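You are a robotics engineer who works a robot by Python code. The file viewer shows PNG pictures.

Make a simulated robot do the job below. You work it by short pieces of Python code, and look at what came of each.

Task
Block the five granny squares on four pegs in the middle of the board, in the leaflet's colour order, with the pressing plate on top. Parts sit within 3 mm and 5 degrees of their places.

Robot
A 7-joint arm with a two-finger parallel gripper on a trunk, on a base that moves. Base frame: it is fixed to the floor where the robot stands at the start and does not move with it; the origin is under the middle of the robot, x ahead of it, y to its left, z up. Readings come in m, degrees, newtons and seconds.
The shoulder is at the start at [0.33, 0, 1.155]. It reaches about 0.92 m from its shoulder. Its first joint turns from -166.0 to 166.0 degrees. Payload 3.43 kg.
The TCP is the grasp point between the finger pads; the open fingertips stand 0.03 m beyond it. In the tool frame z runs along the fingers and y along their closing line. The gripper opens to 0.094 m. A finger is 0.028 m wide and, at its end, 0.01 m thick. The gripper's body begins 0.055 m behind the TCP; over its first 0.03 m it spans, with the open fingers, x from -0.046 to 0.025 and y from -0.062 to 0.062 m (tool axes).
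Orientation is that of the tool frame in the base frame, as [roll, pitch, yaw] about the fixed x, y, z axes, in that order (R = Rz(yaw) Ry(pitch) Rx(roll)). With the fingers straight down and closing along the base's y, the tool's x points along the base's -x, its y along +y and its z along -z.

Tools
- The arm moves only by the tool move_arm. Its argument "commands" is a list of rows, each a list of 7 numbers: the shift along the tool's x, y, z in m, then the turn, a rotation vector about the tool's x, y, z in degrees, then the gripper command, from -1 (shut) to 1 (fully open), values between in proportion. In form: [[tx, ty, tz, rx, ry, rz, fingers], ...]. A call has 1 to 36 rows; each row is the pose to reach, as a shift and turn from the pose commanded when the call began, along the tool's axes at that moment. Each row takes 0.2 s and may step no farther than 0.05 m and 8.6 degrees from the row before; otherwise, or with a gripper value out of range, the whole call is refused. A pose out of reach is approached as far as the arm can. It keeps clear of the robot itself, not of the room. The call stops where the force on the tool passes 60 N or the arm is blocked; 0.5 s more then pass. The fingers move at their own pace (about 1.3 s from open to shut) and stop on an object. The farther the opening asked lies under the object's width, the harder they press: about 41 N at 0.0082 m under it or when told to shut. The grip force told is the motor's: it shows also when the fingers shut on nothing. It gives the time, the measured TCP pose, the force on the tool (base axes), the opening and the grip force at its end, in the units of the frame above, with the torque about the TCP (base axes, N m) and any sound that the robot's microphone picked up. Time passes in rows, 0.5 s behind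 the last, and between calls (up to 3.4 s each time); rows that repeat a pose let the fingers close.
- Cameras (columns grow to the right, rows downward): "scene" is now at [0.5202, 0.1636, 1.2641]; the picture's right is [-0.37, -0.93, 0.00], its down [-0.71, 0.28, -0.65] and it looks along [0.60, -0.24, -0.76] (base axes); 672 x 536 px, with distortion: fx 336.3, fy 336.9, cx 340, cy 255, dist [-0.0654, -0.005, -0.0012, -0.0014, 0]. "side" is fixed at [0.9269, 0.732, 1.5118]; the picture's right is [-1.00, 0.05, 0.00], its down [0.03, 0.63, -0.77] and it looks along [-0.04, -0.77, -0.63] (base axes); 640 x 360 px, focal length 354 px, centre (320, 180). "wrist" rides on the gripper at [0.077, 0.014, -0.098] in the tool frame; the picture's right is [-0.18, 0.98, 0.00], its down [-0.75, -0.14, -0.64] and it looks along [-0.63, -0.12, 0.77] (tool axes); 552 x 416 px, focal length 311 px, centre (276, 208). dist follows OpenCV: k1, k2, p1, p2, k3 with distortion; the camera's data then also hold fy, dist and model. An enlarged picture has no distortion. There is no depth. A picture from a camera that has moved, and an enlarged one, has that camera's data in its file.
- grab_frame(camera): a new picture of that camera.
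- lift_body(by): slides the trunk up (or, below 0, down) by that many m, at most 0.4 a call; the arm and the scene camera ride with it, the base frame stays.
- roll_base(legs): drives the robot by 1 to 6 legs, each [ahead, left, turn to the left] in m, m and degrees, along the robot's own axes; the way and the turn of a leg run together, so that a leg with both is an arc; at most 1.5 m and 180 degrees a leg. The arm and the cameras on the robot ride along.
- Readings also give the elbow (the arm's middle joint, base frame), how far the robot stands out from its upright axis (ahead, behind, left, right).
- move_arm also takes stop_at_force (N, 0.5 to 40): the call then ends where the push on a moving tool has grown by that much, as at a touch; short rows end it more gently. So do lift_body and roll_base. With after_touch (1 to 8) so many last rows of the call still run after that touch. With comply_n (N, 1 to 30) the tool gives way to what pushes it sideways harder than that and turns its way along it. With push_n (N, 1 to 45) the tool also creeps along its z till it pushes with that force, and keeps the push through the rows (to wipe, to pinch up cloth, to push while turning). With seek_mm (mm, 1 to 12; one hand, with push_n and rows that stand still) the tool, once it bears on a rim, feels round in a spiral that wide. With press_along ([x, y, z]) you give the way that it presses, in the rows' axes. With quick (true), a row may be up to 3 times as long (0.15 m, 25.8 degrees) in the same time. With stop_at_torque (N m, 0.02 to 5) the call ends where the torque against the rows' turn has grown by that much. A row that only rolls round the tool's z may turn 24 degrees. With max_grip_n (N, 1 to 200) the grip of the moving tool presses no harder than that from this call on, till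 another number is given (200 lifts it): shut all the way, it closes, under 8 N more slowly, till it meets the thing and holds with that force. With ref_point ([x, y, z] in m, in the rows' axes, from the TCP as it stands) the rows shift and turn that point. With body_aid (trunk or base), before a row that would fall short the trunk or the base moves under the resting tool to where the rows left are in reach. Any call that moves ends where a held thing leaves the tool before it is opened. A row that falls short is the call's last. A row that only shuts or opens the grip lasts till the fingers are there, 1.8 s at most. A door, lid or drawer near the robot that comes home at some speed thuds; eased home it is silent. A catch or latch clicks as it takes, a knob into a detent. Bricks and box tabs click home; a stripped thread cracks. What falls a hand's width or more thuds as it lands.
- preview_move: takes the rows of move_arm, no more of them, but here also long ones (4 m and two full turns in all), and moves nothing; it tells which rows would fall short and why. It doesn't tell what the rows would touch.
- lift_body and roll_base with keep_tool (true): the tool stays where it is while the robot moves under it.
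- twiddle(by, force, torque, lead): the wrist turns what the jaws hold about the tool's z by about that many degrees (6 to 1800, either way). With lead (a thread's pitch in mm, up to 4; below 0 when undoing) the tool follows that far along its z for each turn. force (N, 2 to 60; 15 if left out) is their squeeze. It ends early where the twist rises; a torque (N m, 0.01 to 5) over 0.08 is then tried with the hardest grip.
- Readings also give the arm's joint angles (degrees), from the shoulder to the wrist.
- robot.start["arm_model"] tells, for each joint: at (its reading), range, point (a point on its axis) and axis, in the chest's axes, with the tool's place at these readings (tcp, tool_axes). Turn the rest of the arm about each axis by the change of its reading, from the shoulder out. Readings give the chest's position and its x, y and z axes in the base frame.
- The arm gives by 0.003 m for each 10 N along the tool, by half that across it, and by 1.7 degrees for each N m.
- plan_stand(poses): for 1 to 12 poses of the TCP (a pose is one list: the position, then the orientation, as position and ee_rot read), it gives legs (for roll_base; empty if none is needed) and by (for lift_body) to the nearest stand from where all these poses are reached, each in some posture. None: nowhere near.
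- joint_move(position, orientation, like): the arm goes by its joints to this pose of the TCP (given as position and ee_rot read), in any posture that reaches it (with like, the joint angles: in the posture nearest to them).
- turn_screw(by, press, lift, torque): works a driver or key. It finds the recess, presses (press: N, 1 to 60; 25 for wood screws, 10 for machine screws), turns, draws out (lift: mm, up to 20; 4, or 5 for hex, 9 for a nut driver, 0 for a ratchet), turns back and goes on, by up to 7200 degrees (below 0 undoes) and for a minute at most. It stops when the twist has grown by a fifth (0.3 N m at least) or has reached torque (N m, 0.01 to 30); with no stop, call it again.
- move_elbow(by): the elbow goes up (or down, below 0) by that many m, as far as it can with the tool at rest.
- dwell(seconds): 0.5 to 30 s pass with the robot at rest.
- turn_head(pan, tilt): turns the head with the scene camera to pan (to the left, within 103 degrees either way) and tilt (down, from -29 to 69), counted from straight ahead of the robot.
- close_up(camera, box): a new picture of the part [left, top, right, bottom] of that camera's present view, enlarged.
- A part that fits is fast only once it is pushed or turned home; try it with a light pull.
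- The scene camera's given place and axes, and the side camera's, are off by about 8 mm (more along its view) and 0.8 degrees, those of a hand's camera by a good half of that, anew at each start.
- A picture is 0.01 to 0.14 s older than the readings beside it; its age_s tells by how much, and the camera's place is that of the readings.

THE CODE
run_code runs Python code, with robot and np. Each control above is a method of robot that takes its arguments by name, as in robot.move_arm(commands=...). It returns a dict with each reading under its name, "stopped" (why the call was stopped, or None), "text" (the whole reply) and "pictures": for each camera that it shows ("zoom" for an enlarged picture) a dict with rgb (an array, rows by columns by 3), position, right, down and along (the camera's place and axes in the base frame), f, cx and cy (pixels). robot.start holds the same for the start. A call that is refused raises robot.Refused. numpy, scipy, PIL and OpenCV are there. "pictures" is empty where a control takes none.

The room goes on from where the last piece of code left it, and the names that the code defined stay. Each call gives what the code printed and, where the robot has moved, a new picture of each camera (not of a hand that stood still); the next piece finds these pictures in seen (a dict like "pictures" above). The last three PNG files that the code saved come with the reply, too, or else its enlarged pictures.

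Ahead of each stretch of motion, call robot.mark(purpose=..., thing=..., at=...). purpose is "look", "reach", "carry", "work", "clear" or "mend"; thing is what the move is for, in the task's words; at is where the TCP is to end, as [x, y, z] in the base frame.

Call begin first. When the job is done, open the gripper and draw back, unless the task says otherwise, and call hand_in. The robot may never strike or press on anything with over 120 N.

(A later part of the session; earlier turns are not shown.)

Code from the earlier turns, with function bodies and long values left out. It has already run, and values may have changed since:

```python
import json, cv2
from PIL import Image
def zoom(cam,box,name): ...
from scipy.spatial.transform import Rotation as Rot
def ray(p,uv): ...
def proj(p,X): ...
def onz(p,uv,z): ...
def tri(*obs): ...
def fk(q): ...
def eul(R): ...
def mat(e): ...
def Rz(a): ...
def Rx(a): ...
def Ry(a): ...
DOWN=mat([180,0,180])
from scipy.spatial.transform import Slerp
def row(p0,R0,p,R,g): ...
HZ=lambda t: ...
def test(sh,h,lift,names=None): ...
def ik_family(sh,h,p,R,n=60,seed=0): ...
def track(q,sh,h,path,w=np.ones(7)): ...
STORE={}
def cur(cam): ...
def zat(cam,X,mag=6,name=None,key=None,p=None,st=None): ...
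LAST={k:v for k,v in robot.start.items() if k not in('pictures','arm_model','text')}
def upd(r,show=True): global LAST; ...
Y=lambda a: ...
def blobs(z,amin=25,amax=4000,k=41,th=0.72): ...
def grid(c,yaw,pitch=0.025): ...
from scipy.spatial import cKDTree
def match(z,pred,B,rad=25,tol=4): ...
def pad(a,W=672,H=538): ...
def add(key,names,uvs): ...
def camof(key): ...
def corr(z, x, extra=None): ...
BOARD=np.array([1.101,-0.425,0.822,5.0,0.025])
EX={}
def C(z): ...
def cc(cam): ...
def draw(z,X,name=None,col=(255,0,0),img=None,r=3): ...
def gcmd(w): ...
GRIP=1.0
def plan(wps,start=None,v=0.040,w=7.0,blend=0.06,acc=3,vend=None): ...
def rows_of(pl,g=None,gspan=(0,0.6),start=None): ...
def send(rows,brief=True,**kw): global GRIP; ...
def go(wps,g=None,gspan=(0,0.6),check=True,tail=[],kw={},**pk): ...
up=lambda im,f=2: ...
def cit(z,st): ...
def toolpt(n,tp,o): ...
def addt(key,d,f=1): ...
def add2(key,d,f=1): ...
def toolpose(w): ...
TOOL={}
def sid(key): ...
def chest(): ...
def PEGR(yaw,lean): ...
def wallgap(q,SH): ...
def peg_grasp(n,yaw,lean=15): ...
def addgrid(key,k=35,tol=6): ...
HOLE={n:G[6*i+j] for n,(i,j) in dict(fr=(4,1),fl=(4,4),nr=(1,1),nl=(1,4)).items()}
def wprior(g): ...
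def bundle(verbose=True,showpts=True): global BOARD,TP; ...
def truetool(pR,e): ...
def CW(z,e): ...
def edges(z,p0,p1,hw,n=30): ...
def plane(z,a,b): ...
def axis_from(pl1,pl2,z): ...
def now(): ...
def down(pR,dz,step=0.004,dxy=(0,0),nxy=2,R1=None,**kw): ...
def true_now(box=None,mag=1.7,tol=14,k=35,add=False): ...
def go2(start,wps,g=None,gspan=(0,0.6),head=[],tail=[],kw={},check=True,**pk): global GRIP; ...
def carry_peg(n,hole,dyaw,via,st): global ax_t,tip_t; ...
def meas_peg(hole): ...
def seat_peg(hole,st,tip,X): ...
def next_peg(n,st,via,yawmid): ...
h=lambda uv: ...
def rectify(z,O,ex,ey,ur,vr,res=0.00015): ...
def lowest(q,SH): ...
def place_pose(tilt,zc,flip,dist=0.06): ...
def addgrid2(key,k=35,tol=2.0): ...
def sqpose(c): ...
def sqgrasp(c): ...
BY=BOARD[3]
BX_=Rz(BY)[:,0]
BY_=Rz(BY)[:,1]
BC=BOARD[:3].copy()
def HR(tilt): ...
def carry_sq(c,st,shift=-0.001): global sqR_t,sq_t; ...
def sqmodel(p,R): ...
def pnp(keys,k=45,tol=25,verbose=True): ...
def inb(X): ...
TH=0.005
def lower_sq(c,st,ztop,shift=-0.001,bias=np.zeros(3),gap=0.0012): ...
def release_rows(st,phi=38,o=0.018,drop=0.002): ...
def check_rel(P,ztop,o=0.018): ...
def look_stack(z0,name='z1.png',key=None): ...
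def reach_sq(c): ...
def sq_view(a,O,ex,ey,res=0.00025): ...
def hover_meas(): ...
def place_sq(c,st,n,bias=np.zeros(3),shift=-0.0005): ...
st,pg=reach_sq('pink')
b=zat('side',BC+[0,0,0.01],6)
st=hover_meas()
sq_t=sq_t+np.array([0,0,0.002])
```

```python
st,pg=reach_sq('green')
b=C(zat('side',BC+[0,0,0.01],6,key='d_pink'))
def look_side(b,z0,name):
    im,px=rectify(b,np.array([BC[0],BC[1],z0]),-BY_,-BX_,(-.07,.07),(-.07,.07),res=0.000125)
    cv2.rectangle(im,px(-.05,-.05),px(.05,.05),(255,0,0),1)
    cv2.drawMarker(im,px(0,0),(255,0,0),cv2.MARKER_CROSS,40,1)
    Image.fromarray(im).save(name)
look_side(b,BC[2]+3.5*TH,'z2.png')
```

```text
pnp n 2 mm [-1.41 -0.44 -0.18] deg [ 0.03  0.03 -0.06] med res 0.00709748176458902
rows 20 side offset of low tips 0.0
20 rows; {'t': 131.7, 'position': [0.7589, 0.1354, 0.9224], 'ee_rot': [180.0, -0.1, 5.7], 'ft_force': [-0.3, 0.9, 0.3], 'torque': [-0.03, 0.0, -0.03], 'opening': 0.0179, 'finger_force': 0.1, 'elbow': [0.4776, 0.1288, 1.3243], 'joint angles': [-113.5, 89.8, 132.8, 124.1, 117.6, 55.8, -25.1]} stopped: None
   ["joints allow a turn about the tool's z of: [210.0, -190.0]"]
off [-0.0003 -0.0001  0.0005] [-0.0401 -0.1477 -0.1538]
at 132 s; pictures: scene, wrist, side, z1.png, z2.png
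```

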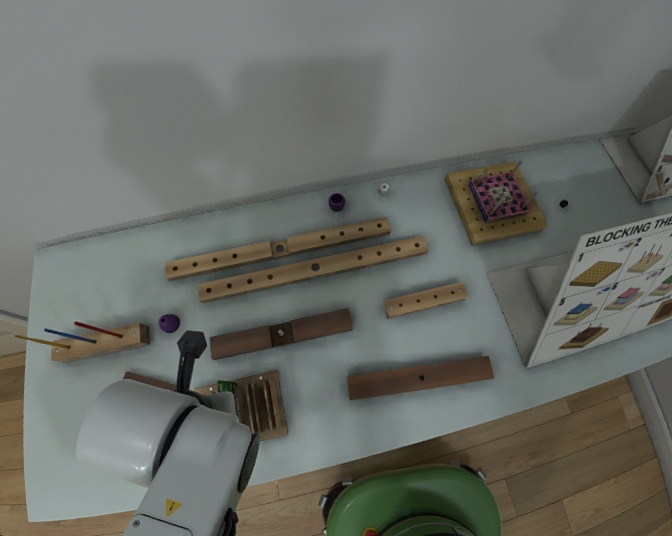

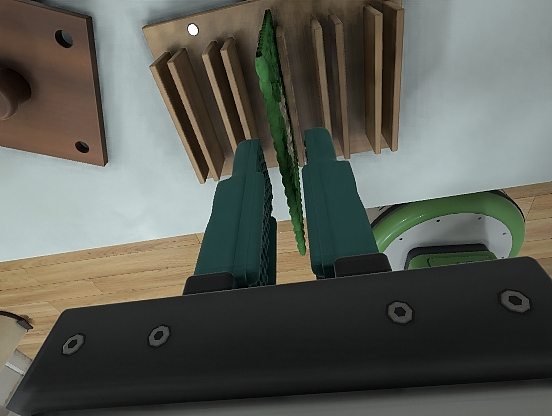

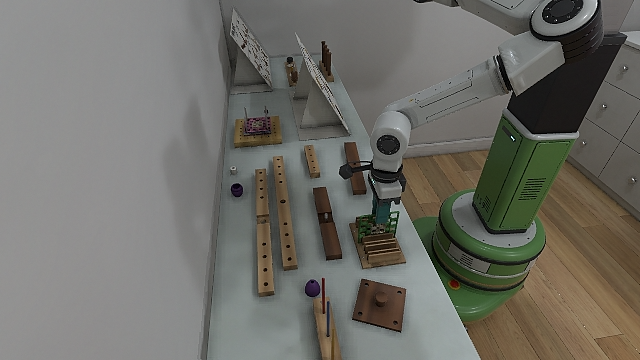

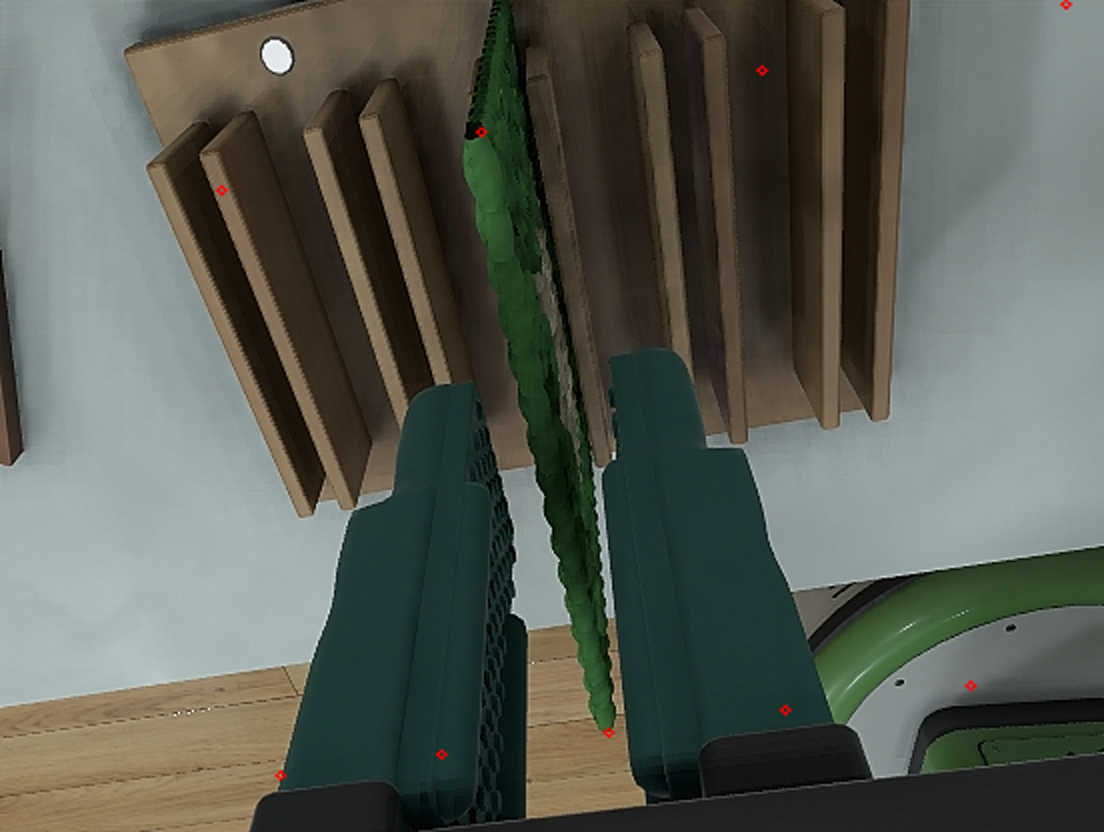

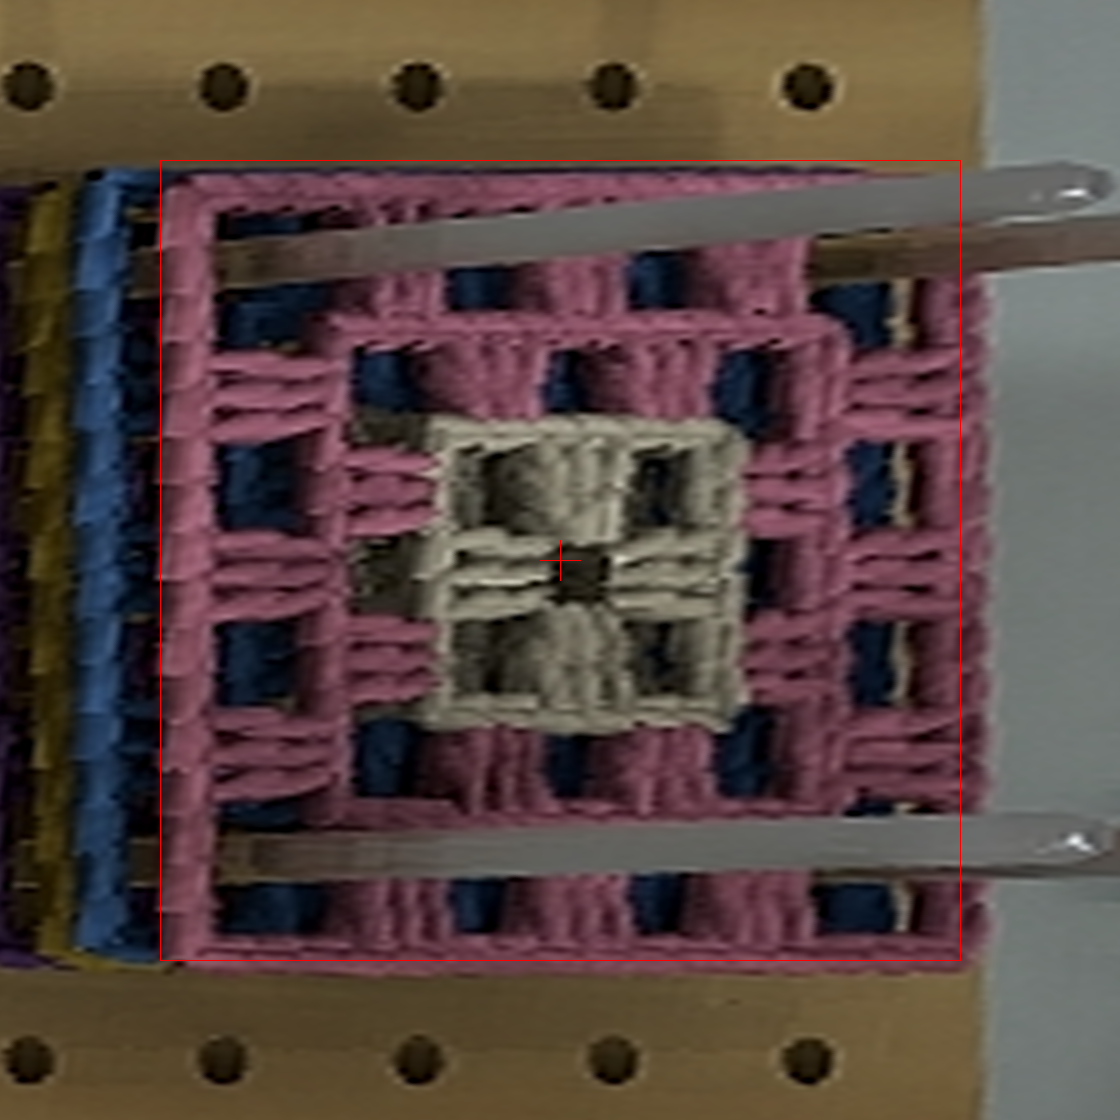

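```python
hov,Rp=carry_sq('green',((st[0]+pg)/2,st[1]))
st=hover_meas()
```

```text
1 rows; {'t': 132.5, 'position': [0.759, 0.1355, 0.9221], 'ee_rot': [180.0, -0.1, 5.7], 'ft_force': [0.4, 0.1, 0.3], 'torque': [0.02, 0.01, 0.0], 'opening': 0.004, 'finger_force': 41.0, 'elbow': [0.4776, 0.1288, 1.3243], 'joint angles': [-113.5, 89.7, 132.8, 124.1, 117.6, 55.8, -25.1]} stopped: None
   ['mean force: [-0.19, 0.03, 0.05]', "joints allow a turn about the tool's z of: [210.0, -190.0]"]
rows 23 lowest over pegs 0.9089
23 rows; {'t': 137.4, 'position': [1.1037, -0.365, 0.9356], 'ee_rot': [104.0, 0.3, 5.7], 'ft_force': [-0.5, -0.1, -0.5], 'torque': [-0.05, 0.02, 0.0], 'opening': 0.0039, 'finger_force': 40.9, 'elbow': [0.7902, -0.0258, 1.1001], 'joint angles': [-53.2, 46.6, 90.8, 84.3, 57.6, 51.2, -5.8]} stopped: None
   ["joints allow a turn about the tool's z of: [180.0, -220.0]"]
pnp n 10 mm [0.27 0.37 0.62] deg [-0.09  0.03 -0.07] med res 0.038911178739923
windows (board frame, mm) [ 1.61  0.16 96.26]
at 137 s; pictures: scene, wrist, side, z1.png
```

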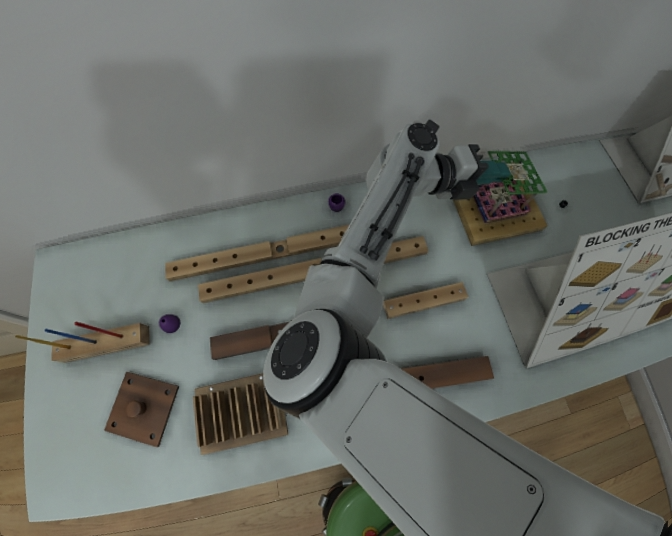

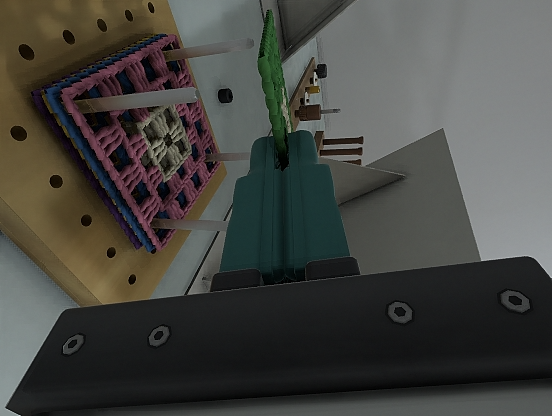

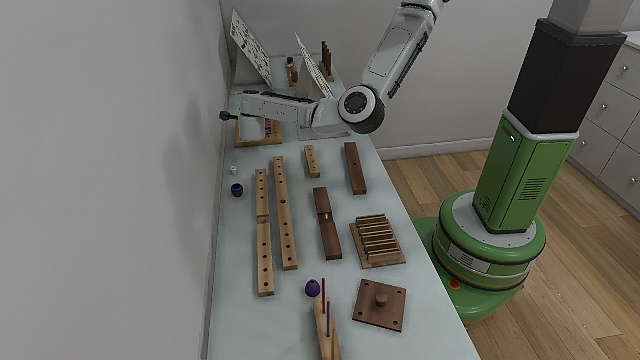

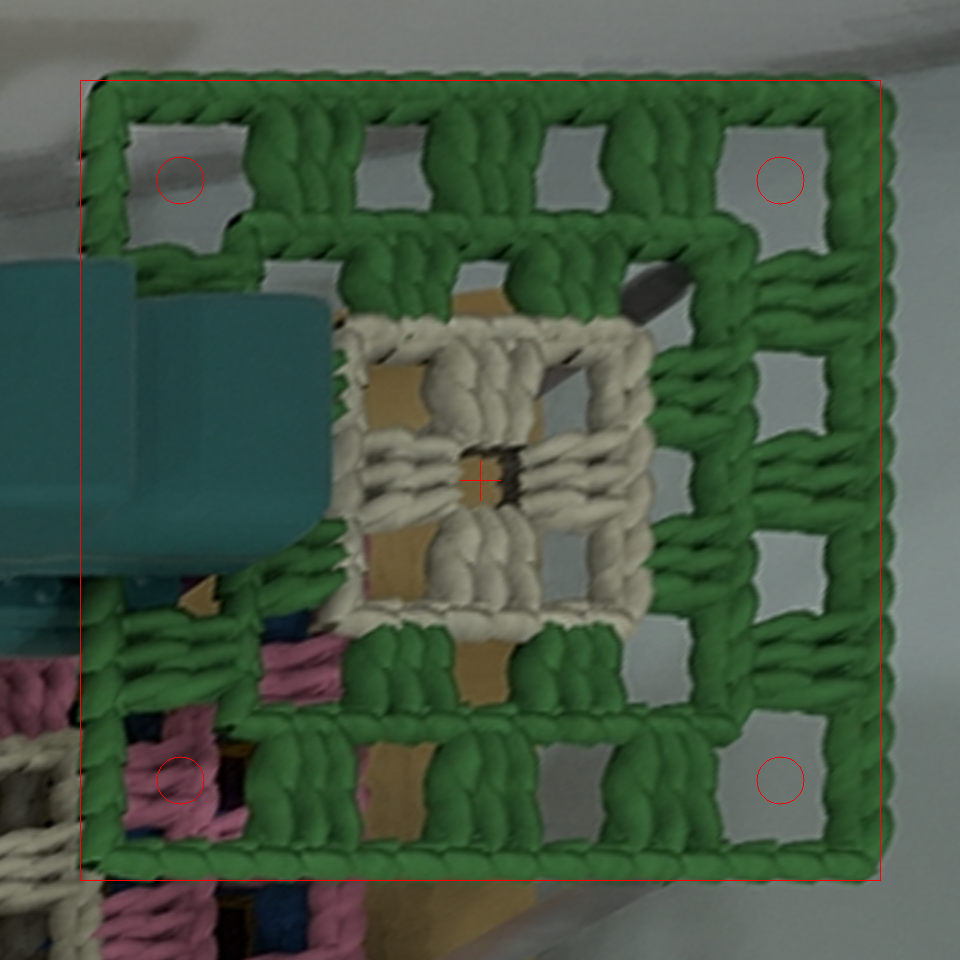

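```python
sq_t=sq_t+np.array([0.0002,0,0.0009])
place_sq('green',st,4.1,shift=0.0)
a=zat('scene',[0.781,0.312,0.82],6,key='s40_plate');b=zat('side',[0.781,0.312,0.82],6,key='d40_plate')
Image.fromarray(np.hstack([pad(a['rgb']),pad(b['rgb'])])).save('z3.png')
```

```text
shift [ -1.5428   0.5702 -59.8119]
12 rows; {'t': 140.2, 'position': [1.1015, -0.3652, 0.8775], 'ee_rot': [103.9, 0.0, 5.2], 'ft_force': [-0.2, 0.4, 0.8], 'torque': [-0.01, 0.01, -0.03], 'opening': 0.0039, 'finger_force': 40.9, 'elbow': [0.7967, -0.0626, 1.0812], 'joint angles': [-47.6, 42.0, 86.3, 71.1, 56.2, 56.3, 4.9]} stopped: None
   ["joints allow a turn about the tool's z of: [170.0, -220.0]"]
reading off [0.6246 0.1122 1.2704]
finger outer corner above stack [np.float64(8.4), np.float64(10.8), np.float64(9.6), np.float64(8.6), np.float64(7.8), np.float64(7.1), np.float64(7.1), np.float64(7.1), np.float64(7.1), np.float64(8.1)] tilt 37.9
12 rows; {'t': 143.0, 'position': [1.0961, -0.3071, 0.9038], 'ee_rot': [128.0, -0.2, 5.1], 'ft_force': [-0.7, -0.7, 0.9], 'torque': [-0.03, 0.0, -0.02], 'opening': 0.0182, 'finger_force': 0.0, 'elbow': [0.8168, 0.0231, 1.167], 'joint angles': [-55.0, 61.9, 106.8, 93.5, 72.9, 42.2, -25.3]} stopped: None
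   ["joints allow a turn about the tool's z of: [200.0, -210.0]"]
at 143 s; pictures: scene, wrist, side, z1.png, z2.png, z3.png
```

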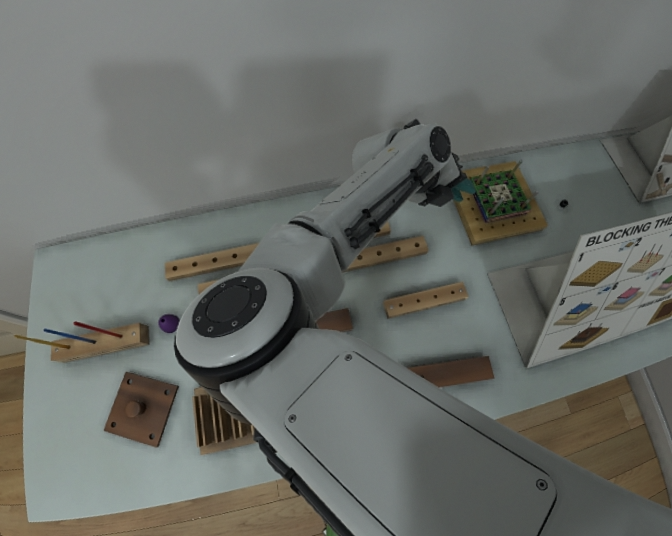

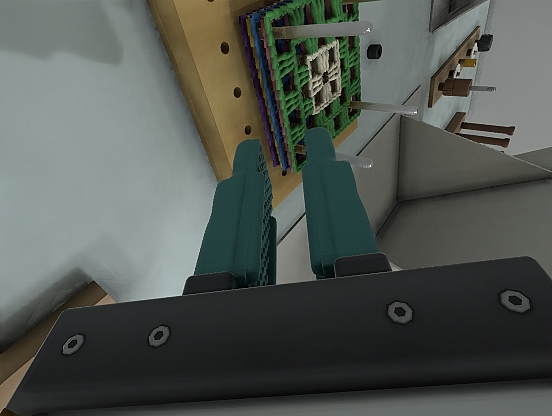

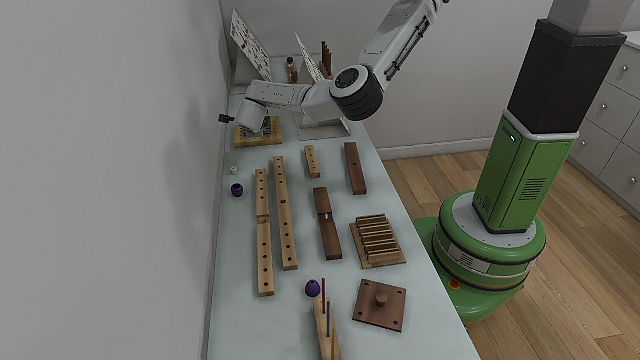

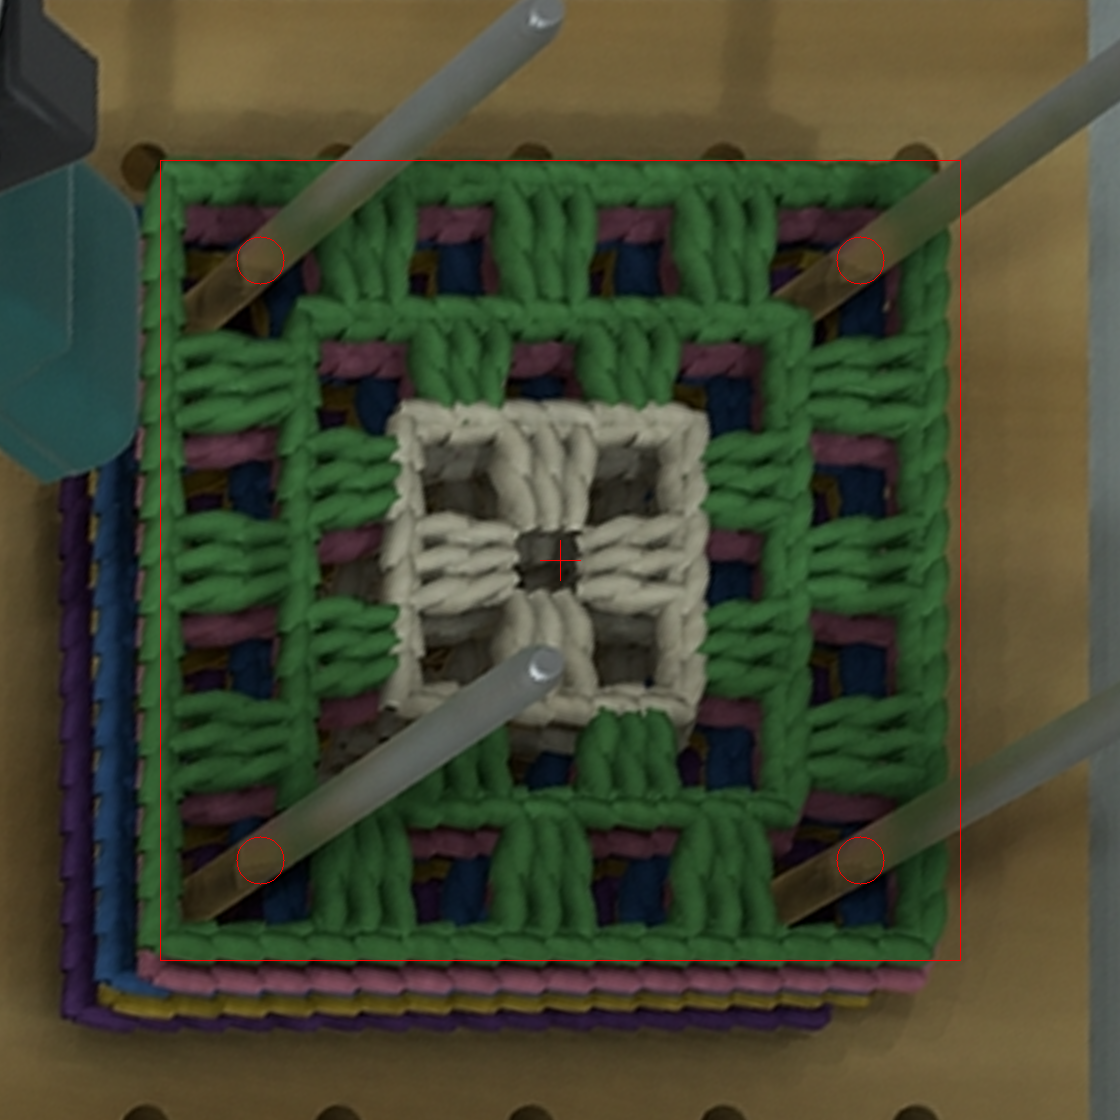

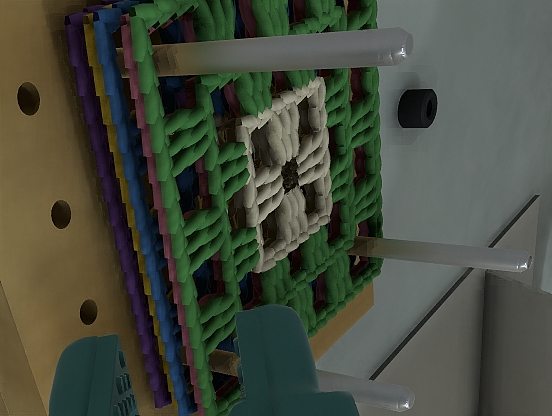

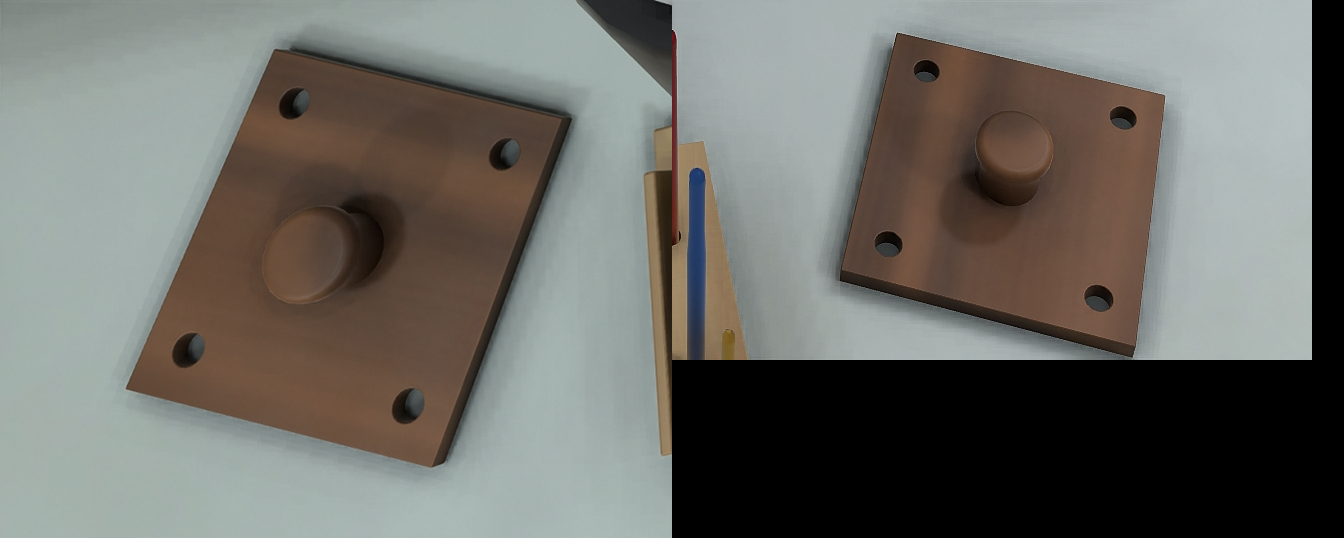

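```python
G=grid(BOARD[:3],BOARD[3],BOARD[4])
def refit(z,k=35,tol=4):
    zc=C(z);B=blobs(z,k=k);pr=proj(zc,G);dd,ii=cKDTree(pr).query(B[:,:2])
    exp=0.007*z['f']/((G[ii]-z['position'])@z['along']);edge=np.array([(i//6 in(0,5)) or (i%6 in(0,5)) for i in ii])
    ok=(dd<tol)&(B[:,2]>0.85*exp)&(B[:,2]<1.3*exp)&edge&(B[:,3]>0.6*B[:,2]*(1 if z['cam']=='scene' else 0.5))
    d=np.median(B[ok,:2]-pr[ii[ok]],0);zc=dict(zc);zc['cx']+=d[0];zc['cy']+=d[1]
    return zc,ok.sum(),d
order=['purple','yellow','blue','pink','green'];keys=['s27_a','s_yellow','s_blue','s_pink','s_green'];IM={}
for n,(c,k) in enumerate(zip(order,keys)):
    zc,m,d=refit(STORE[k]);im,px=rectify(zc,BC+[0,0,(n+0.5)*TH],-BY_,-BX_,(-.06,.06),(-.06,.06),res=0.000125);IM[c]=im;print(c,m,d)
def feat(im):
    g=im.astype(np.float32).max(2);g=np.log(g+10)
    return cv2.GaussianBlur(g,(0,0),2)-cv2.GaussianBlur(g,(0,0),9)
def shift_of(a,b,box,r=40):
    x0,y0,x1,y1=box;res=cv2.matchTemplate(b[y0-r:y1+r,x0-r:x1+r],a[y0:y1,x0:x1],cv2.TM_CCOEFF_NORMED)
    _,mx,_,(u,v)=cv2.minMaxLoc(res);return u-r,v-r,round(mx,2)
ref=feat(IM['purple'])
for c in order:
    f=feat(IM[c]);s=[shift_of(ref,f,bx) for bx in [(320,320,640,480),(250,75,680,130),(250,835,680,890),(430,120,530,230),(430,730,530,840)]]
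    print(c,s)
Image.fromarray(np.hstack([IM[c][330:630,330:630] for c in order])).save('z1.png')
im=IM['purple'].copy();cv2.rectangle(im,(80,80),(880,880),(255,0,0),1);cv2.drawMarker(im,(480,480),(255,0,0),cv2.MARKER_CROSS,40,1);Image.fromarray(im).save('z2.png')
w=zat('wrist',(275,45),6);Image.fromarray(up(w['rgb'])).save('z3.png')
```

```text
purple 17 [-0.6228  0.7297]
yellow 12 [-0.4272  0.5316]
blue 17 [ 0.0259 -0.1635]
pink 10 [ 0.0149 -0.2124]
green 9 [-0.146  -0.0536]
purple [(0, 0, 1.0), (0, 0, 1.0), (0, 0, 1.0), (0, 0, 1.0), (0, 0, 1.0)]
yellow [(9, -3, 0.82), (5, -5, 0.61), (15, 0, 0.59), (5, -4, 0.73), (14, -6, 0.73)]
blue [(-13, -3, 0.83), (-14, -4, 0.81), (-12, -4, 0.79), (-14, -3, 0.88), (-13, -5, 0.82)]
pink [(6, 10, 0.85), (5, 10, 0.64), (7, 11, 0.65), (4, 10, 0.74), (6, 7, 0.76)]
green [(-15, -2, 0.86), (-14, -2, 0.79), (-18, 0, 0.7), (-14, -1, 0.84), (-17, -3, 0.85)]
at 143 s; pictures: z1.png, z2.png, z3.png
```

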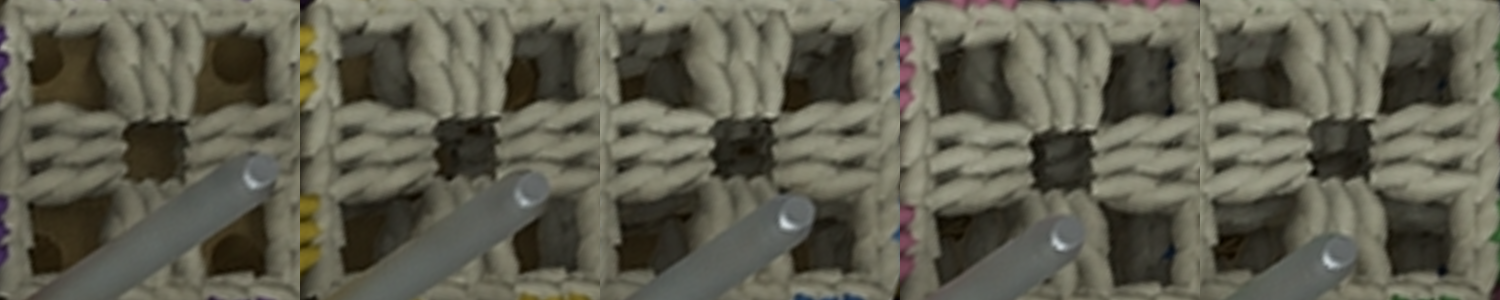

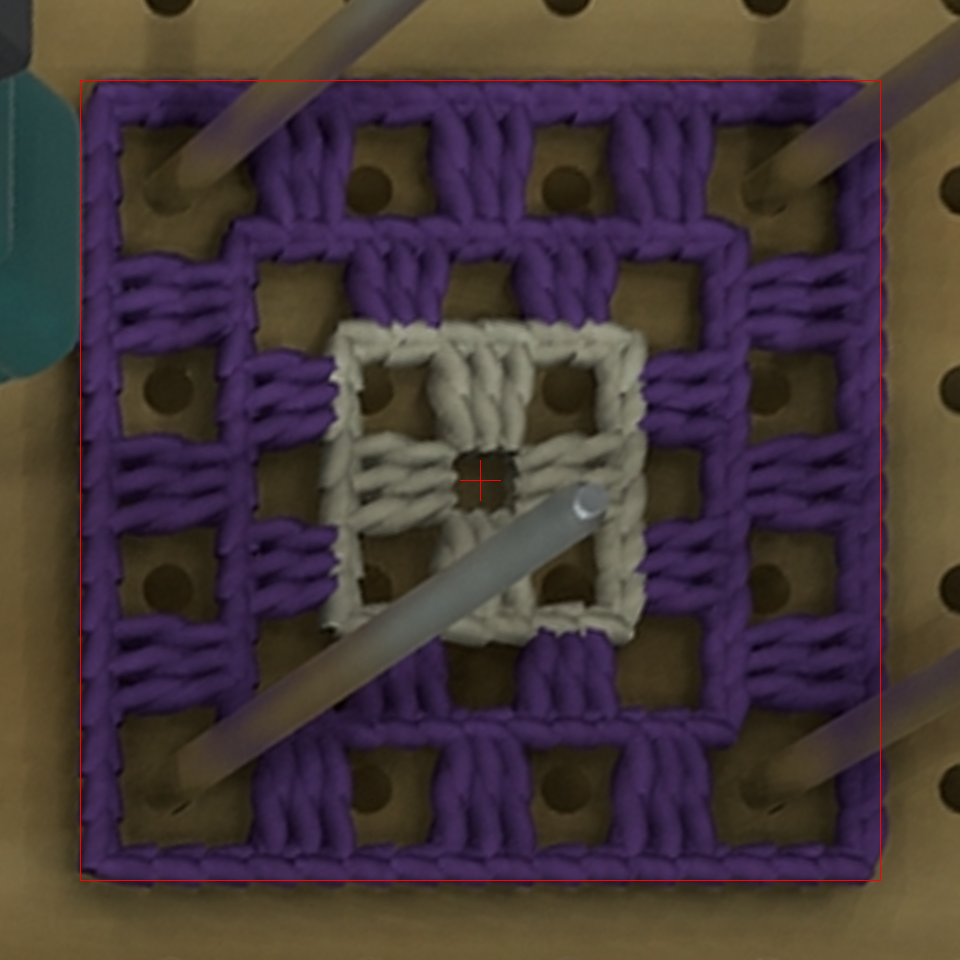

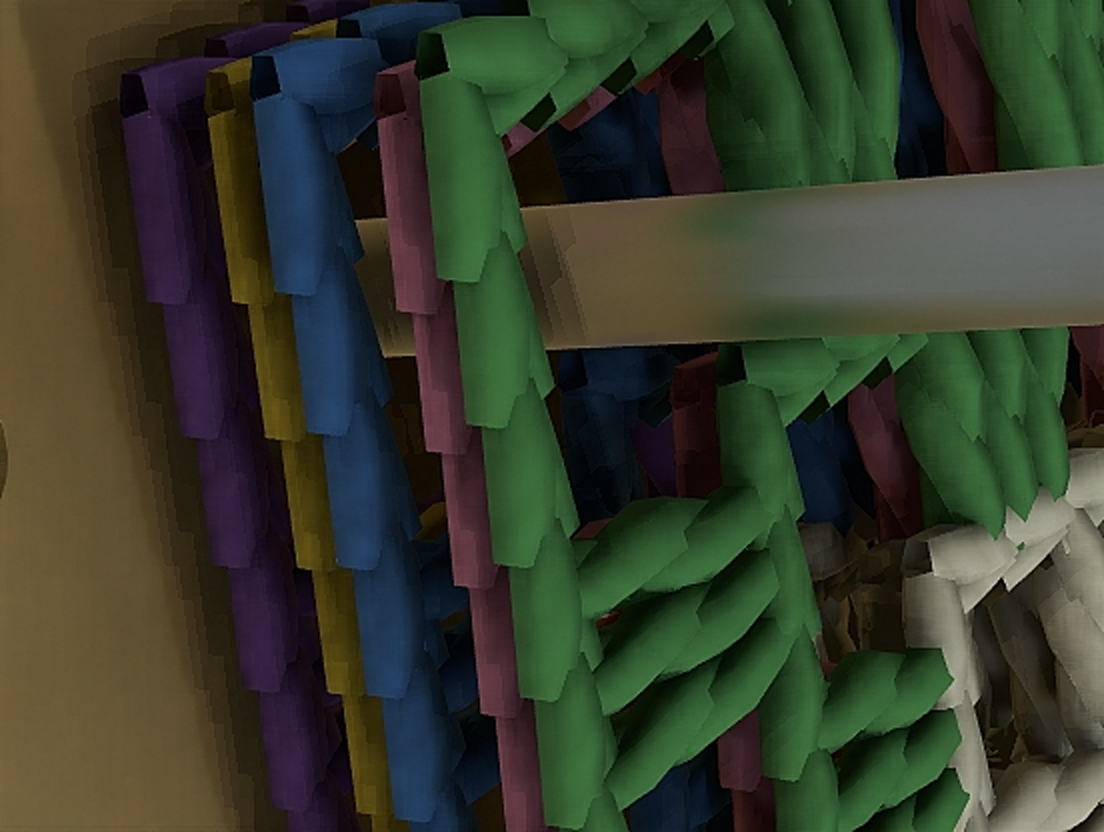

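```python
z=CW(STORE['w3_a'],EX['w3']);p3,R3=truetool(TOOL['3'],EX['w3'])
def on_tool_x(z,uv,pR,x):
    o,d=ray(z,uv);o=pR[1].T@(o-pR[0]);d=pR[1].T@d;return o+d*(x-o[0])/d[0]
for uv in [(340,602),(310,618),(295,645),(280,705),(267,785),(200,818),(790,525),(825,535),(852,570),(868,620),(884,692),(950,700)]:
    X=on_tool_x(z,h(uv),(p3,R3),0.012);print(uv,'beyond pad face %.1f'%(1000*(abs(X[1])-0.0118)),'from tip %.1f'%(1000*(0.03-X[2])))
SH=chest();RV=Rz(BY+180)@DOWN
def leafgap(q,SH):
    p,R,pts,axs=fk(q);w=pts[5]+SH;a=axs[5];e=pts[4]+SH;f=w-a*0.0645
    body=[(e+(f-e)*t,0.055) for t in np.linspace(0,1,8)]+[(w-a*0.07,0.055),(w,0.06),(p+SH-R[:,2]*0.12,0.07),(p+SH+R@np.array([-0.04,0,-0.1]),0.045)]
    L=np.array([np.array([0.942,-0.413,1.032])+t*np.array([0.104,-0.995,0])+s*np.array([-0.615,0.07-0.0,-0.785]) for t in np.linspace(0,0.4,21) for s in np.linspace(0,0.29,10)])
    return round(min(np.linalg.norm(L-c,axis=1).min()-r for c,r in body),3)
q=LAST['joint angles']
for s,zt in [(0.05,0.05),(-0.075,0.04),(-0.075,0.012),(0.075,0.006),(0,0.06)]:
    q=track(q,SH,0,[(BC+BY_*s+[0,0,zt+0.03],RV)]);print('   wall',wallgap(q,SH),'leaflet',leafgap(q,SH))
```

```text
(340, 602) beyond pad face 7.9 from tip -4.7
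(310, 618) beyond pad face 10.4 from tip -2.7
(295, 645) beyond pad face 11.2 from tip 1.8
(280, 705) beyond pad face 11.2 from tip 11.4
(267, 785) beyond pad face 10.7 from tip 22.8
(200, 818) beyond pad face 15.4 from tip 25.8
(790, 525) beyond pad face 7.5 from tip -4.0
(825, 535) beyond pad face 10.0 from tip -1.1
(852, 570) beyond pad face 11.2 from tip 5.6
(868, 620) beyond pad face 11.3 from tip 13.7
(884, 692) beyond pad face 10.8 from tip 24.0
(950, 700) beyond pad face 14.9 from tip 26.3
[ 1.103 -0.378  0.903] q [-21.  82. 122.  95. 102.  59. -85.] elbow [ 0.95 -0.12  1.28] err 0.0
   wall [0.235 0.184 0.084 0.108] leaflet 0.067
[ 1.115 -0.502  0.893] q [ -2.  78. 117.  77.  97.  62. -84.] elbow [ 0.96 -0.24  1.26] err 0.0
   wall [0.236 0.185 0.085 0.109] leaflet 0.059
[ 1.115 -0.502  0.865] q [ -1.  75. 117.  72.  98.  60. -83.] elbow [ 0.95 -0.25  1.24] err 0.0
   wall [0.234 0.183 0.084 0.109] leaflet 0.046
[ 1.101 -0.353  0.859] q [-22.  78. 125.  91. 105.  56. -83.] elbow [ 0.94 -0.11  1.26] err 0.0
   wall [0.233 0.181 0.082 0.107] leaflet 0.051
[ 1.108 -0.427  0.913] q [-14.  82. 119.  90. 100.  61. -86.] elbow [ 0.96 -0.16  1.28] err 0.0
   wall [0.236 0.186 0.086 0.108] leaflet 0.072
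at 143 s; pictures: none, as the robot has not moved
```

```python
FACE=0.0091+0.0112
def finger_at(s,zt): return BC+BY_*s+[0,0,zt+0.03]
def peggap(pl,o=0.018):
    best=9
    for pp,RR,_ in pl:
        for n in HOLE:
            for zz in (0.074,0.06,0.045):
                x=RR.T@(HOLE[n]+[0,0,zz]-pp)
                for lo,hi in [((-.06,-.062,-.14),(.025,.062,-.055)),((-.014,-o/2-.016,-.055),(.014,o/2+.016,.03))]:
                    best=min(best,np.linalg.norm(np.maximum(0,np.maximum(np.array(lo)-x,x-np.array(hi))))-0.003)
    return round(best,4)
st,e=true_now((250,130),1.5,14,41);p,R=st
Rm=Slerp([0,1],Rot.from_matrix([R,RV]))
tgt=finger_at(-0.056-FACE,0.012)
wps=[(finger_at(0.04,0.062),Rm(0.6).as_matrix()),(finger_at(-0.056-FACE,0.058),RV),(tgt,RV)]
pk=dict(blend=[0.04,0.022],v=0.03,w=6)
pl=plan(wps,start=st,**pk);print(len(pl),peggap(pl));print((inb(np.array([pp+RR@np.array([0,-FACE,0.03]) for pp,RR,_ in pl]))*1000).round(0).T)
robot.mark(purpose='reach',thing='stack of granny squares',at=tgt.tolist())
if peggap(pl)>0.01: go2(st,wps,**pk)
st,e=true_now((250,80),1.6,14,41);print('finger face s, tip z',inb(st[0]+st[1]@np.array([0,-FACE,0.03]))*1000)
w=zat('wrist',(215,130),3);Image.fromarray(up(w['rgb'])).save('z1.png')
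a=zat('scene',BC-BY_*0.04+[0,0,0.02],6,'z2.png')
```

```text
pnp n 3 mm [-1.83  0.04 -0.36] deg [ 0.06  0.04 -0.06] med res 0.03251351099032718
14 0.02
[[ -1.  -1.  -0.  -0.  -0.  -0.   0.   0.   0.   0.   0.  -0.  -0.  -0.]
 [108. 102.  91.  79.  68.  55.  37.  13. -13. -39. -54. -56. -56. -56.]
 [ 46.  47.  48.  50.  52.  55.  56.  57.  57.  57.  46.  28.  16.  12.]]
14 rows; {'t': 146.3, 'position': [1.1156, -0.5052, 0.8647], 'ee_rot': [-179.8, 0.2, 5.4], 'ft_force': [0.6, 0.1, 0.2], 'torque': [0.04, -0.04, 0.04], 'opening': 0.0182, 'finger_force': 0.1, 'elbow': [0.9541, -0.2534, 1.2405], 'joint angles': [-0.2, 74.8, 117.3, 71.5, 97.0, 60.0, -82.2]} stopped: None
   ["joints allow a turn about the tool's z of: [250.0, -90.0]"]
pnp n 4 mm [-0.22 -1.7   0.37] deg [-0.02  0.06  0.15] med res 0.0790469439559196
finger face s, tip z [[  0.2672 -57.8561  11.2736]]
at 146 s; pictures: scene, wrist, side, z1.png, z2.png
```

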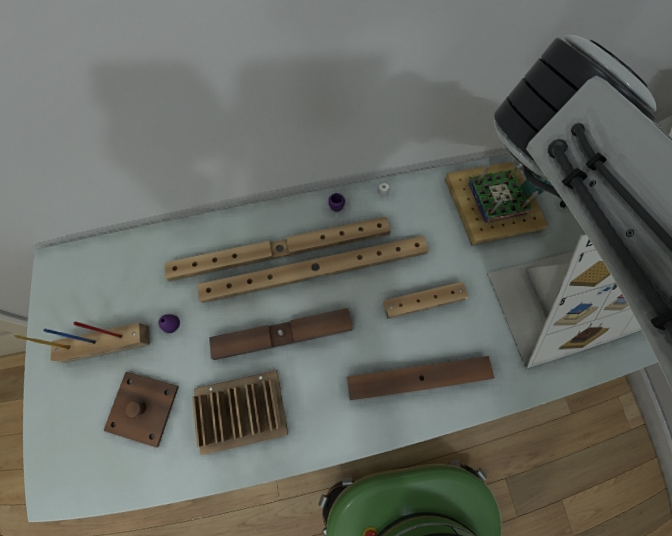

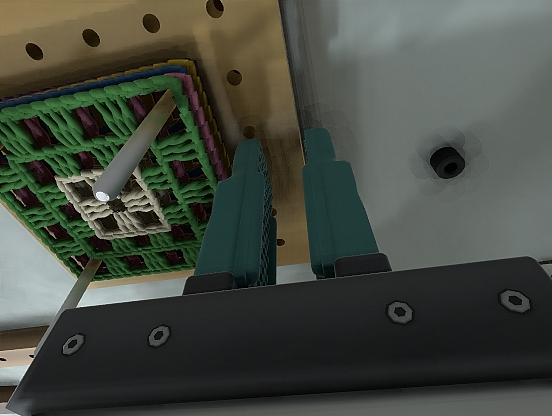

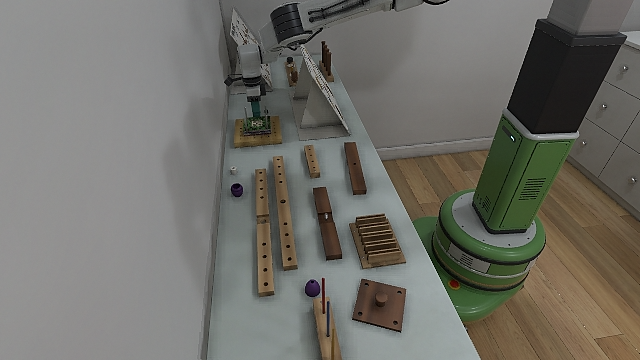

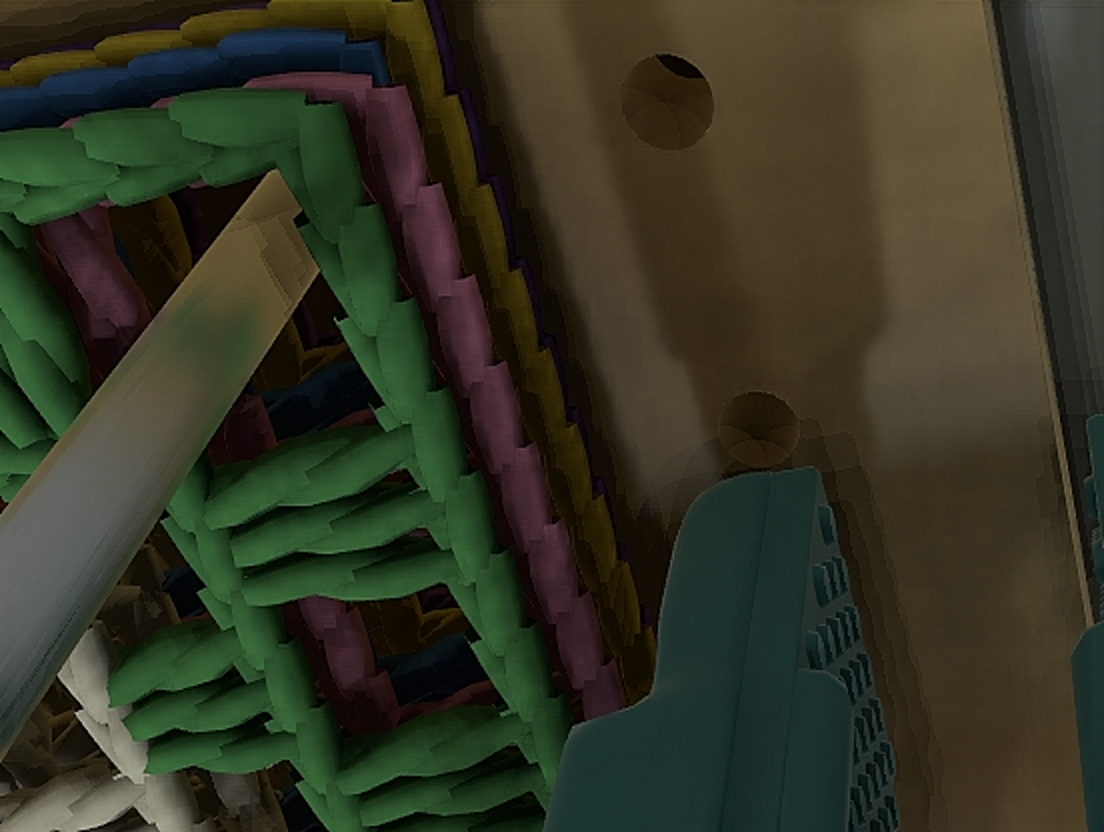

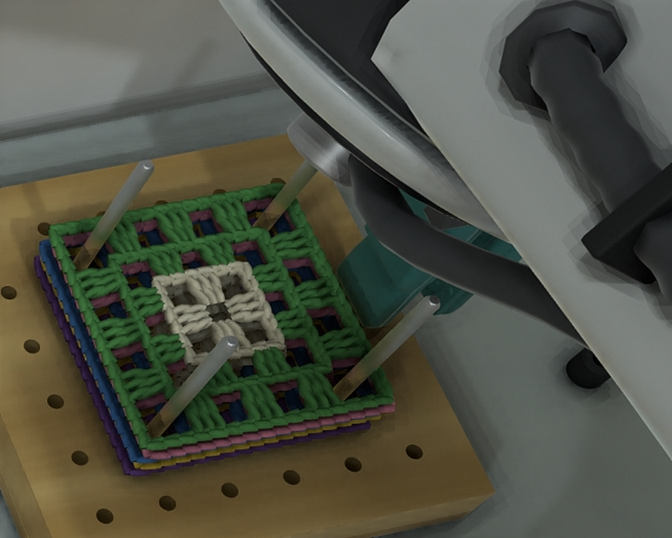

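```python
def stack_shift(z0,ref_c,name='z1.png'):
    zc,m,d=refit(zat('scene',BC+[0,0,0.02],6));im,px=rectify(zc,BC+[0,0,z0],-BY_,-BX_,(-.06,.06),(-.06,.06),res=0.000125)
    s=[shift_of(ref,feat(im),bx) for bx in [(320,320,640,480),(250,75,680,130),(250,835,680,890),(430,120,530,230),(430,730,530,840)]]
    print('top square vs purple (px of 0.125 mm; right = far, down = -x)',s)
    im,px=rectify(zc,BC+[0,0,z0],-BY_,-BX_,(-.07,.07),(-.07,.07),res=0.000125)
    cv2.rectangle(im,px(-.05,-.05),px(.05,.05),(255,0,0),1);cv2.drawMarker(im,px(0,0),(255,0,0),cv2.MARKER_CROSS,40,1);Image.fromarray(im).save(name)
p,R=st;f0=inb(p+R@np.array([0,-FACE,0.03]))[0]
ds=-0.0490-f0[1];dz=0.0125-f0[2]
rows=[row(p,R,p+BY_*ds*f+[0,0,dz],R,GRIP) for f in (0.35,0.65,0.85,1.0)]
robot.mark(purpose='work',thing='stack of granny squares',at=(p+BY_*ds+[0,0,dz]).tolist())
send(rows,stop_at_force=4)
st,e=true_now((250,80),1.6,14,41);print('finger face s, tip z',inb(st[0]+st[1]@np.array([0,-FACE,0.03]))*1000)
stack_shift(4.5*TH,'green')
w=zat('wrist',(215,110),3);Image.fromarray(up(w['rgb'])).save('z2.png')
```

```text
4 rows; {'t': 147.6, 'position': [1.1168, -0.4949, 0.8653], 'ee_rot': [-179.9, 0.1, 5.4], 'ft_force': [0.6, 0.1, 0.9], 'torque': [-0.03, -0.01, -0.01], 'opening': 0.0182, 'finger_force': 0.2, 'elbow': [0.9531, -0.2418, 1.2415], 'joint angles': [-1.9, 75.3, 117.8, 73.5, 97.6, 59.8, -82.7]} stopped: None
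   ["joints allow a turn about the tool's z of: [250.0, -90.0]"]
pnp n 7 mm [-0.95  0.2   0.22] deg [-0.09  0.1   0.12] med res 0.02258191148607125
finger face s, tip z [[  1.278  -47.7302  12.8225]]
top square vs purple (px of 0.125 mm; right = far, down = -x) [(-18, -5, 0.87), (-18, -5, 0.81), (-19, -3, 0.68), (-18, -5, 0.89), (-18, -7, 0.87)]
at 148 s; pictures: scene, wrist, side, z1.png, z2.png
```

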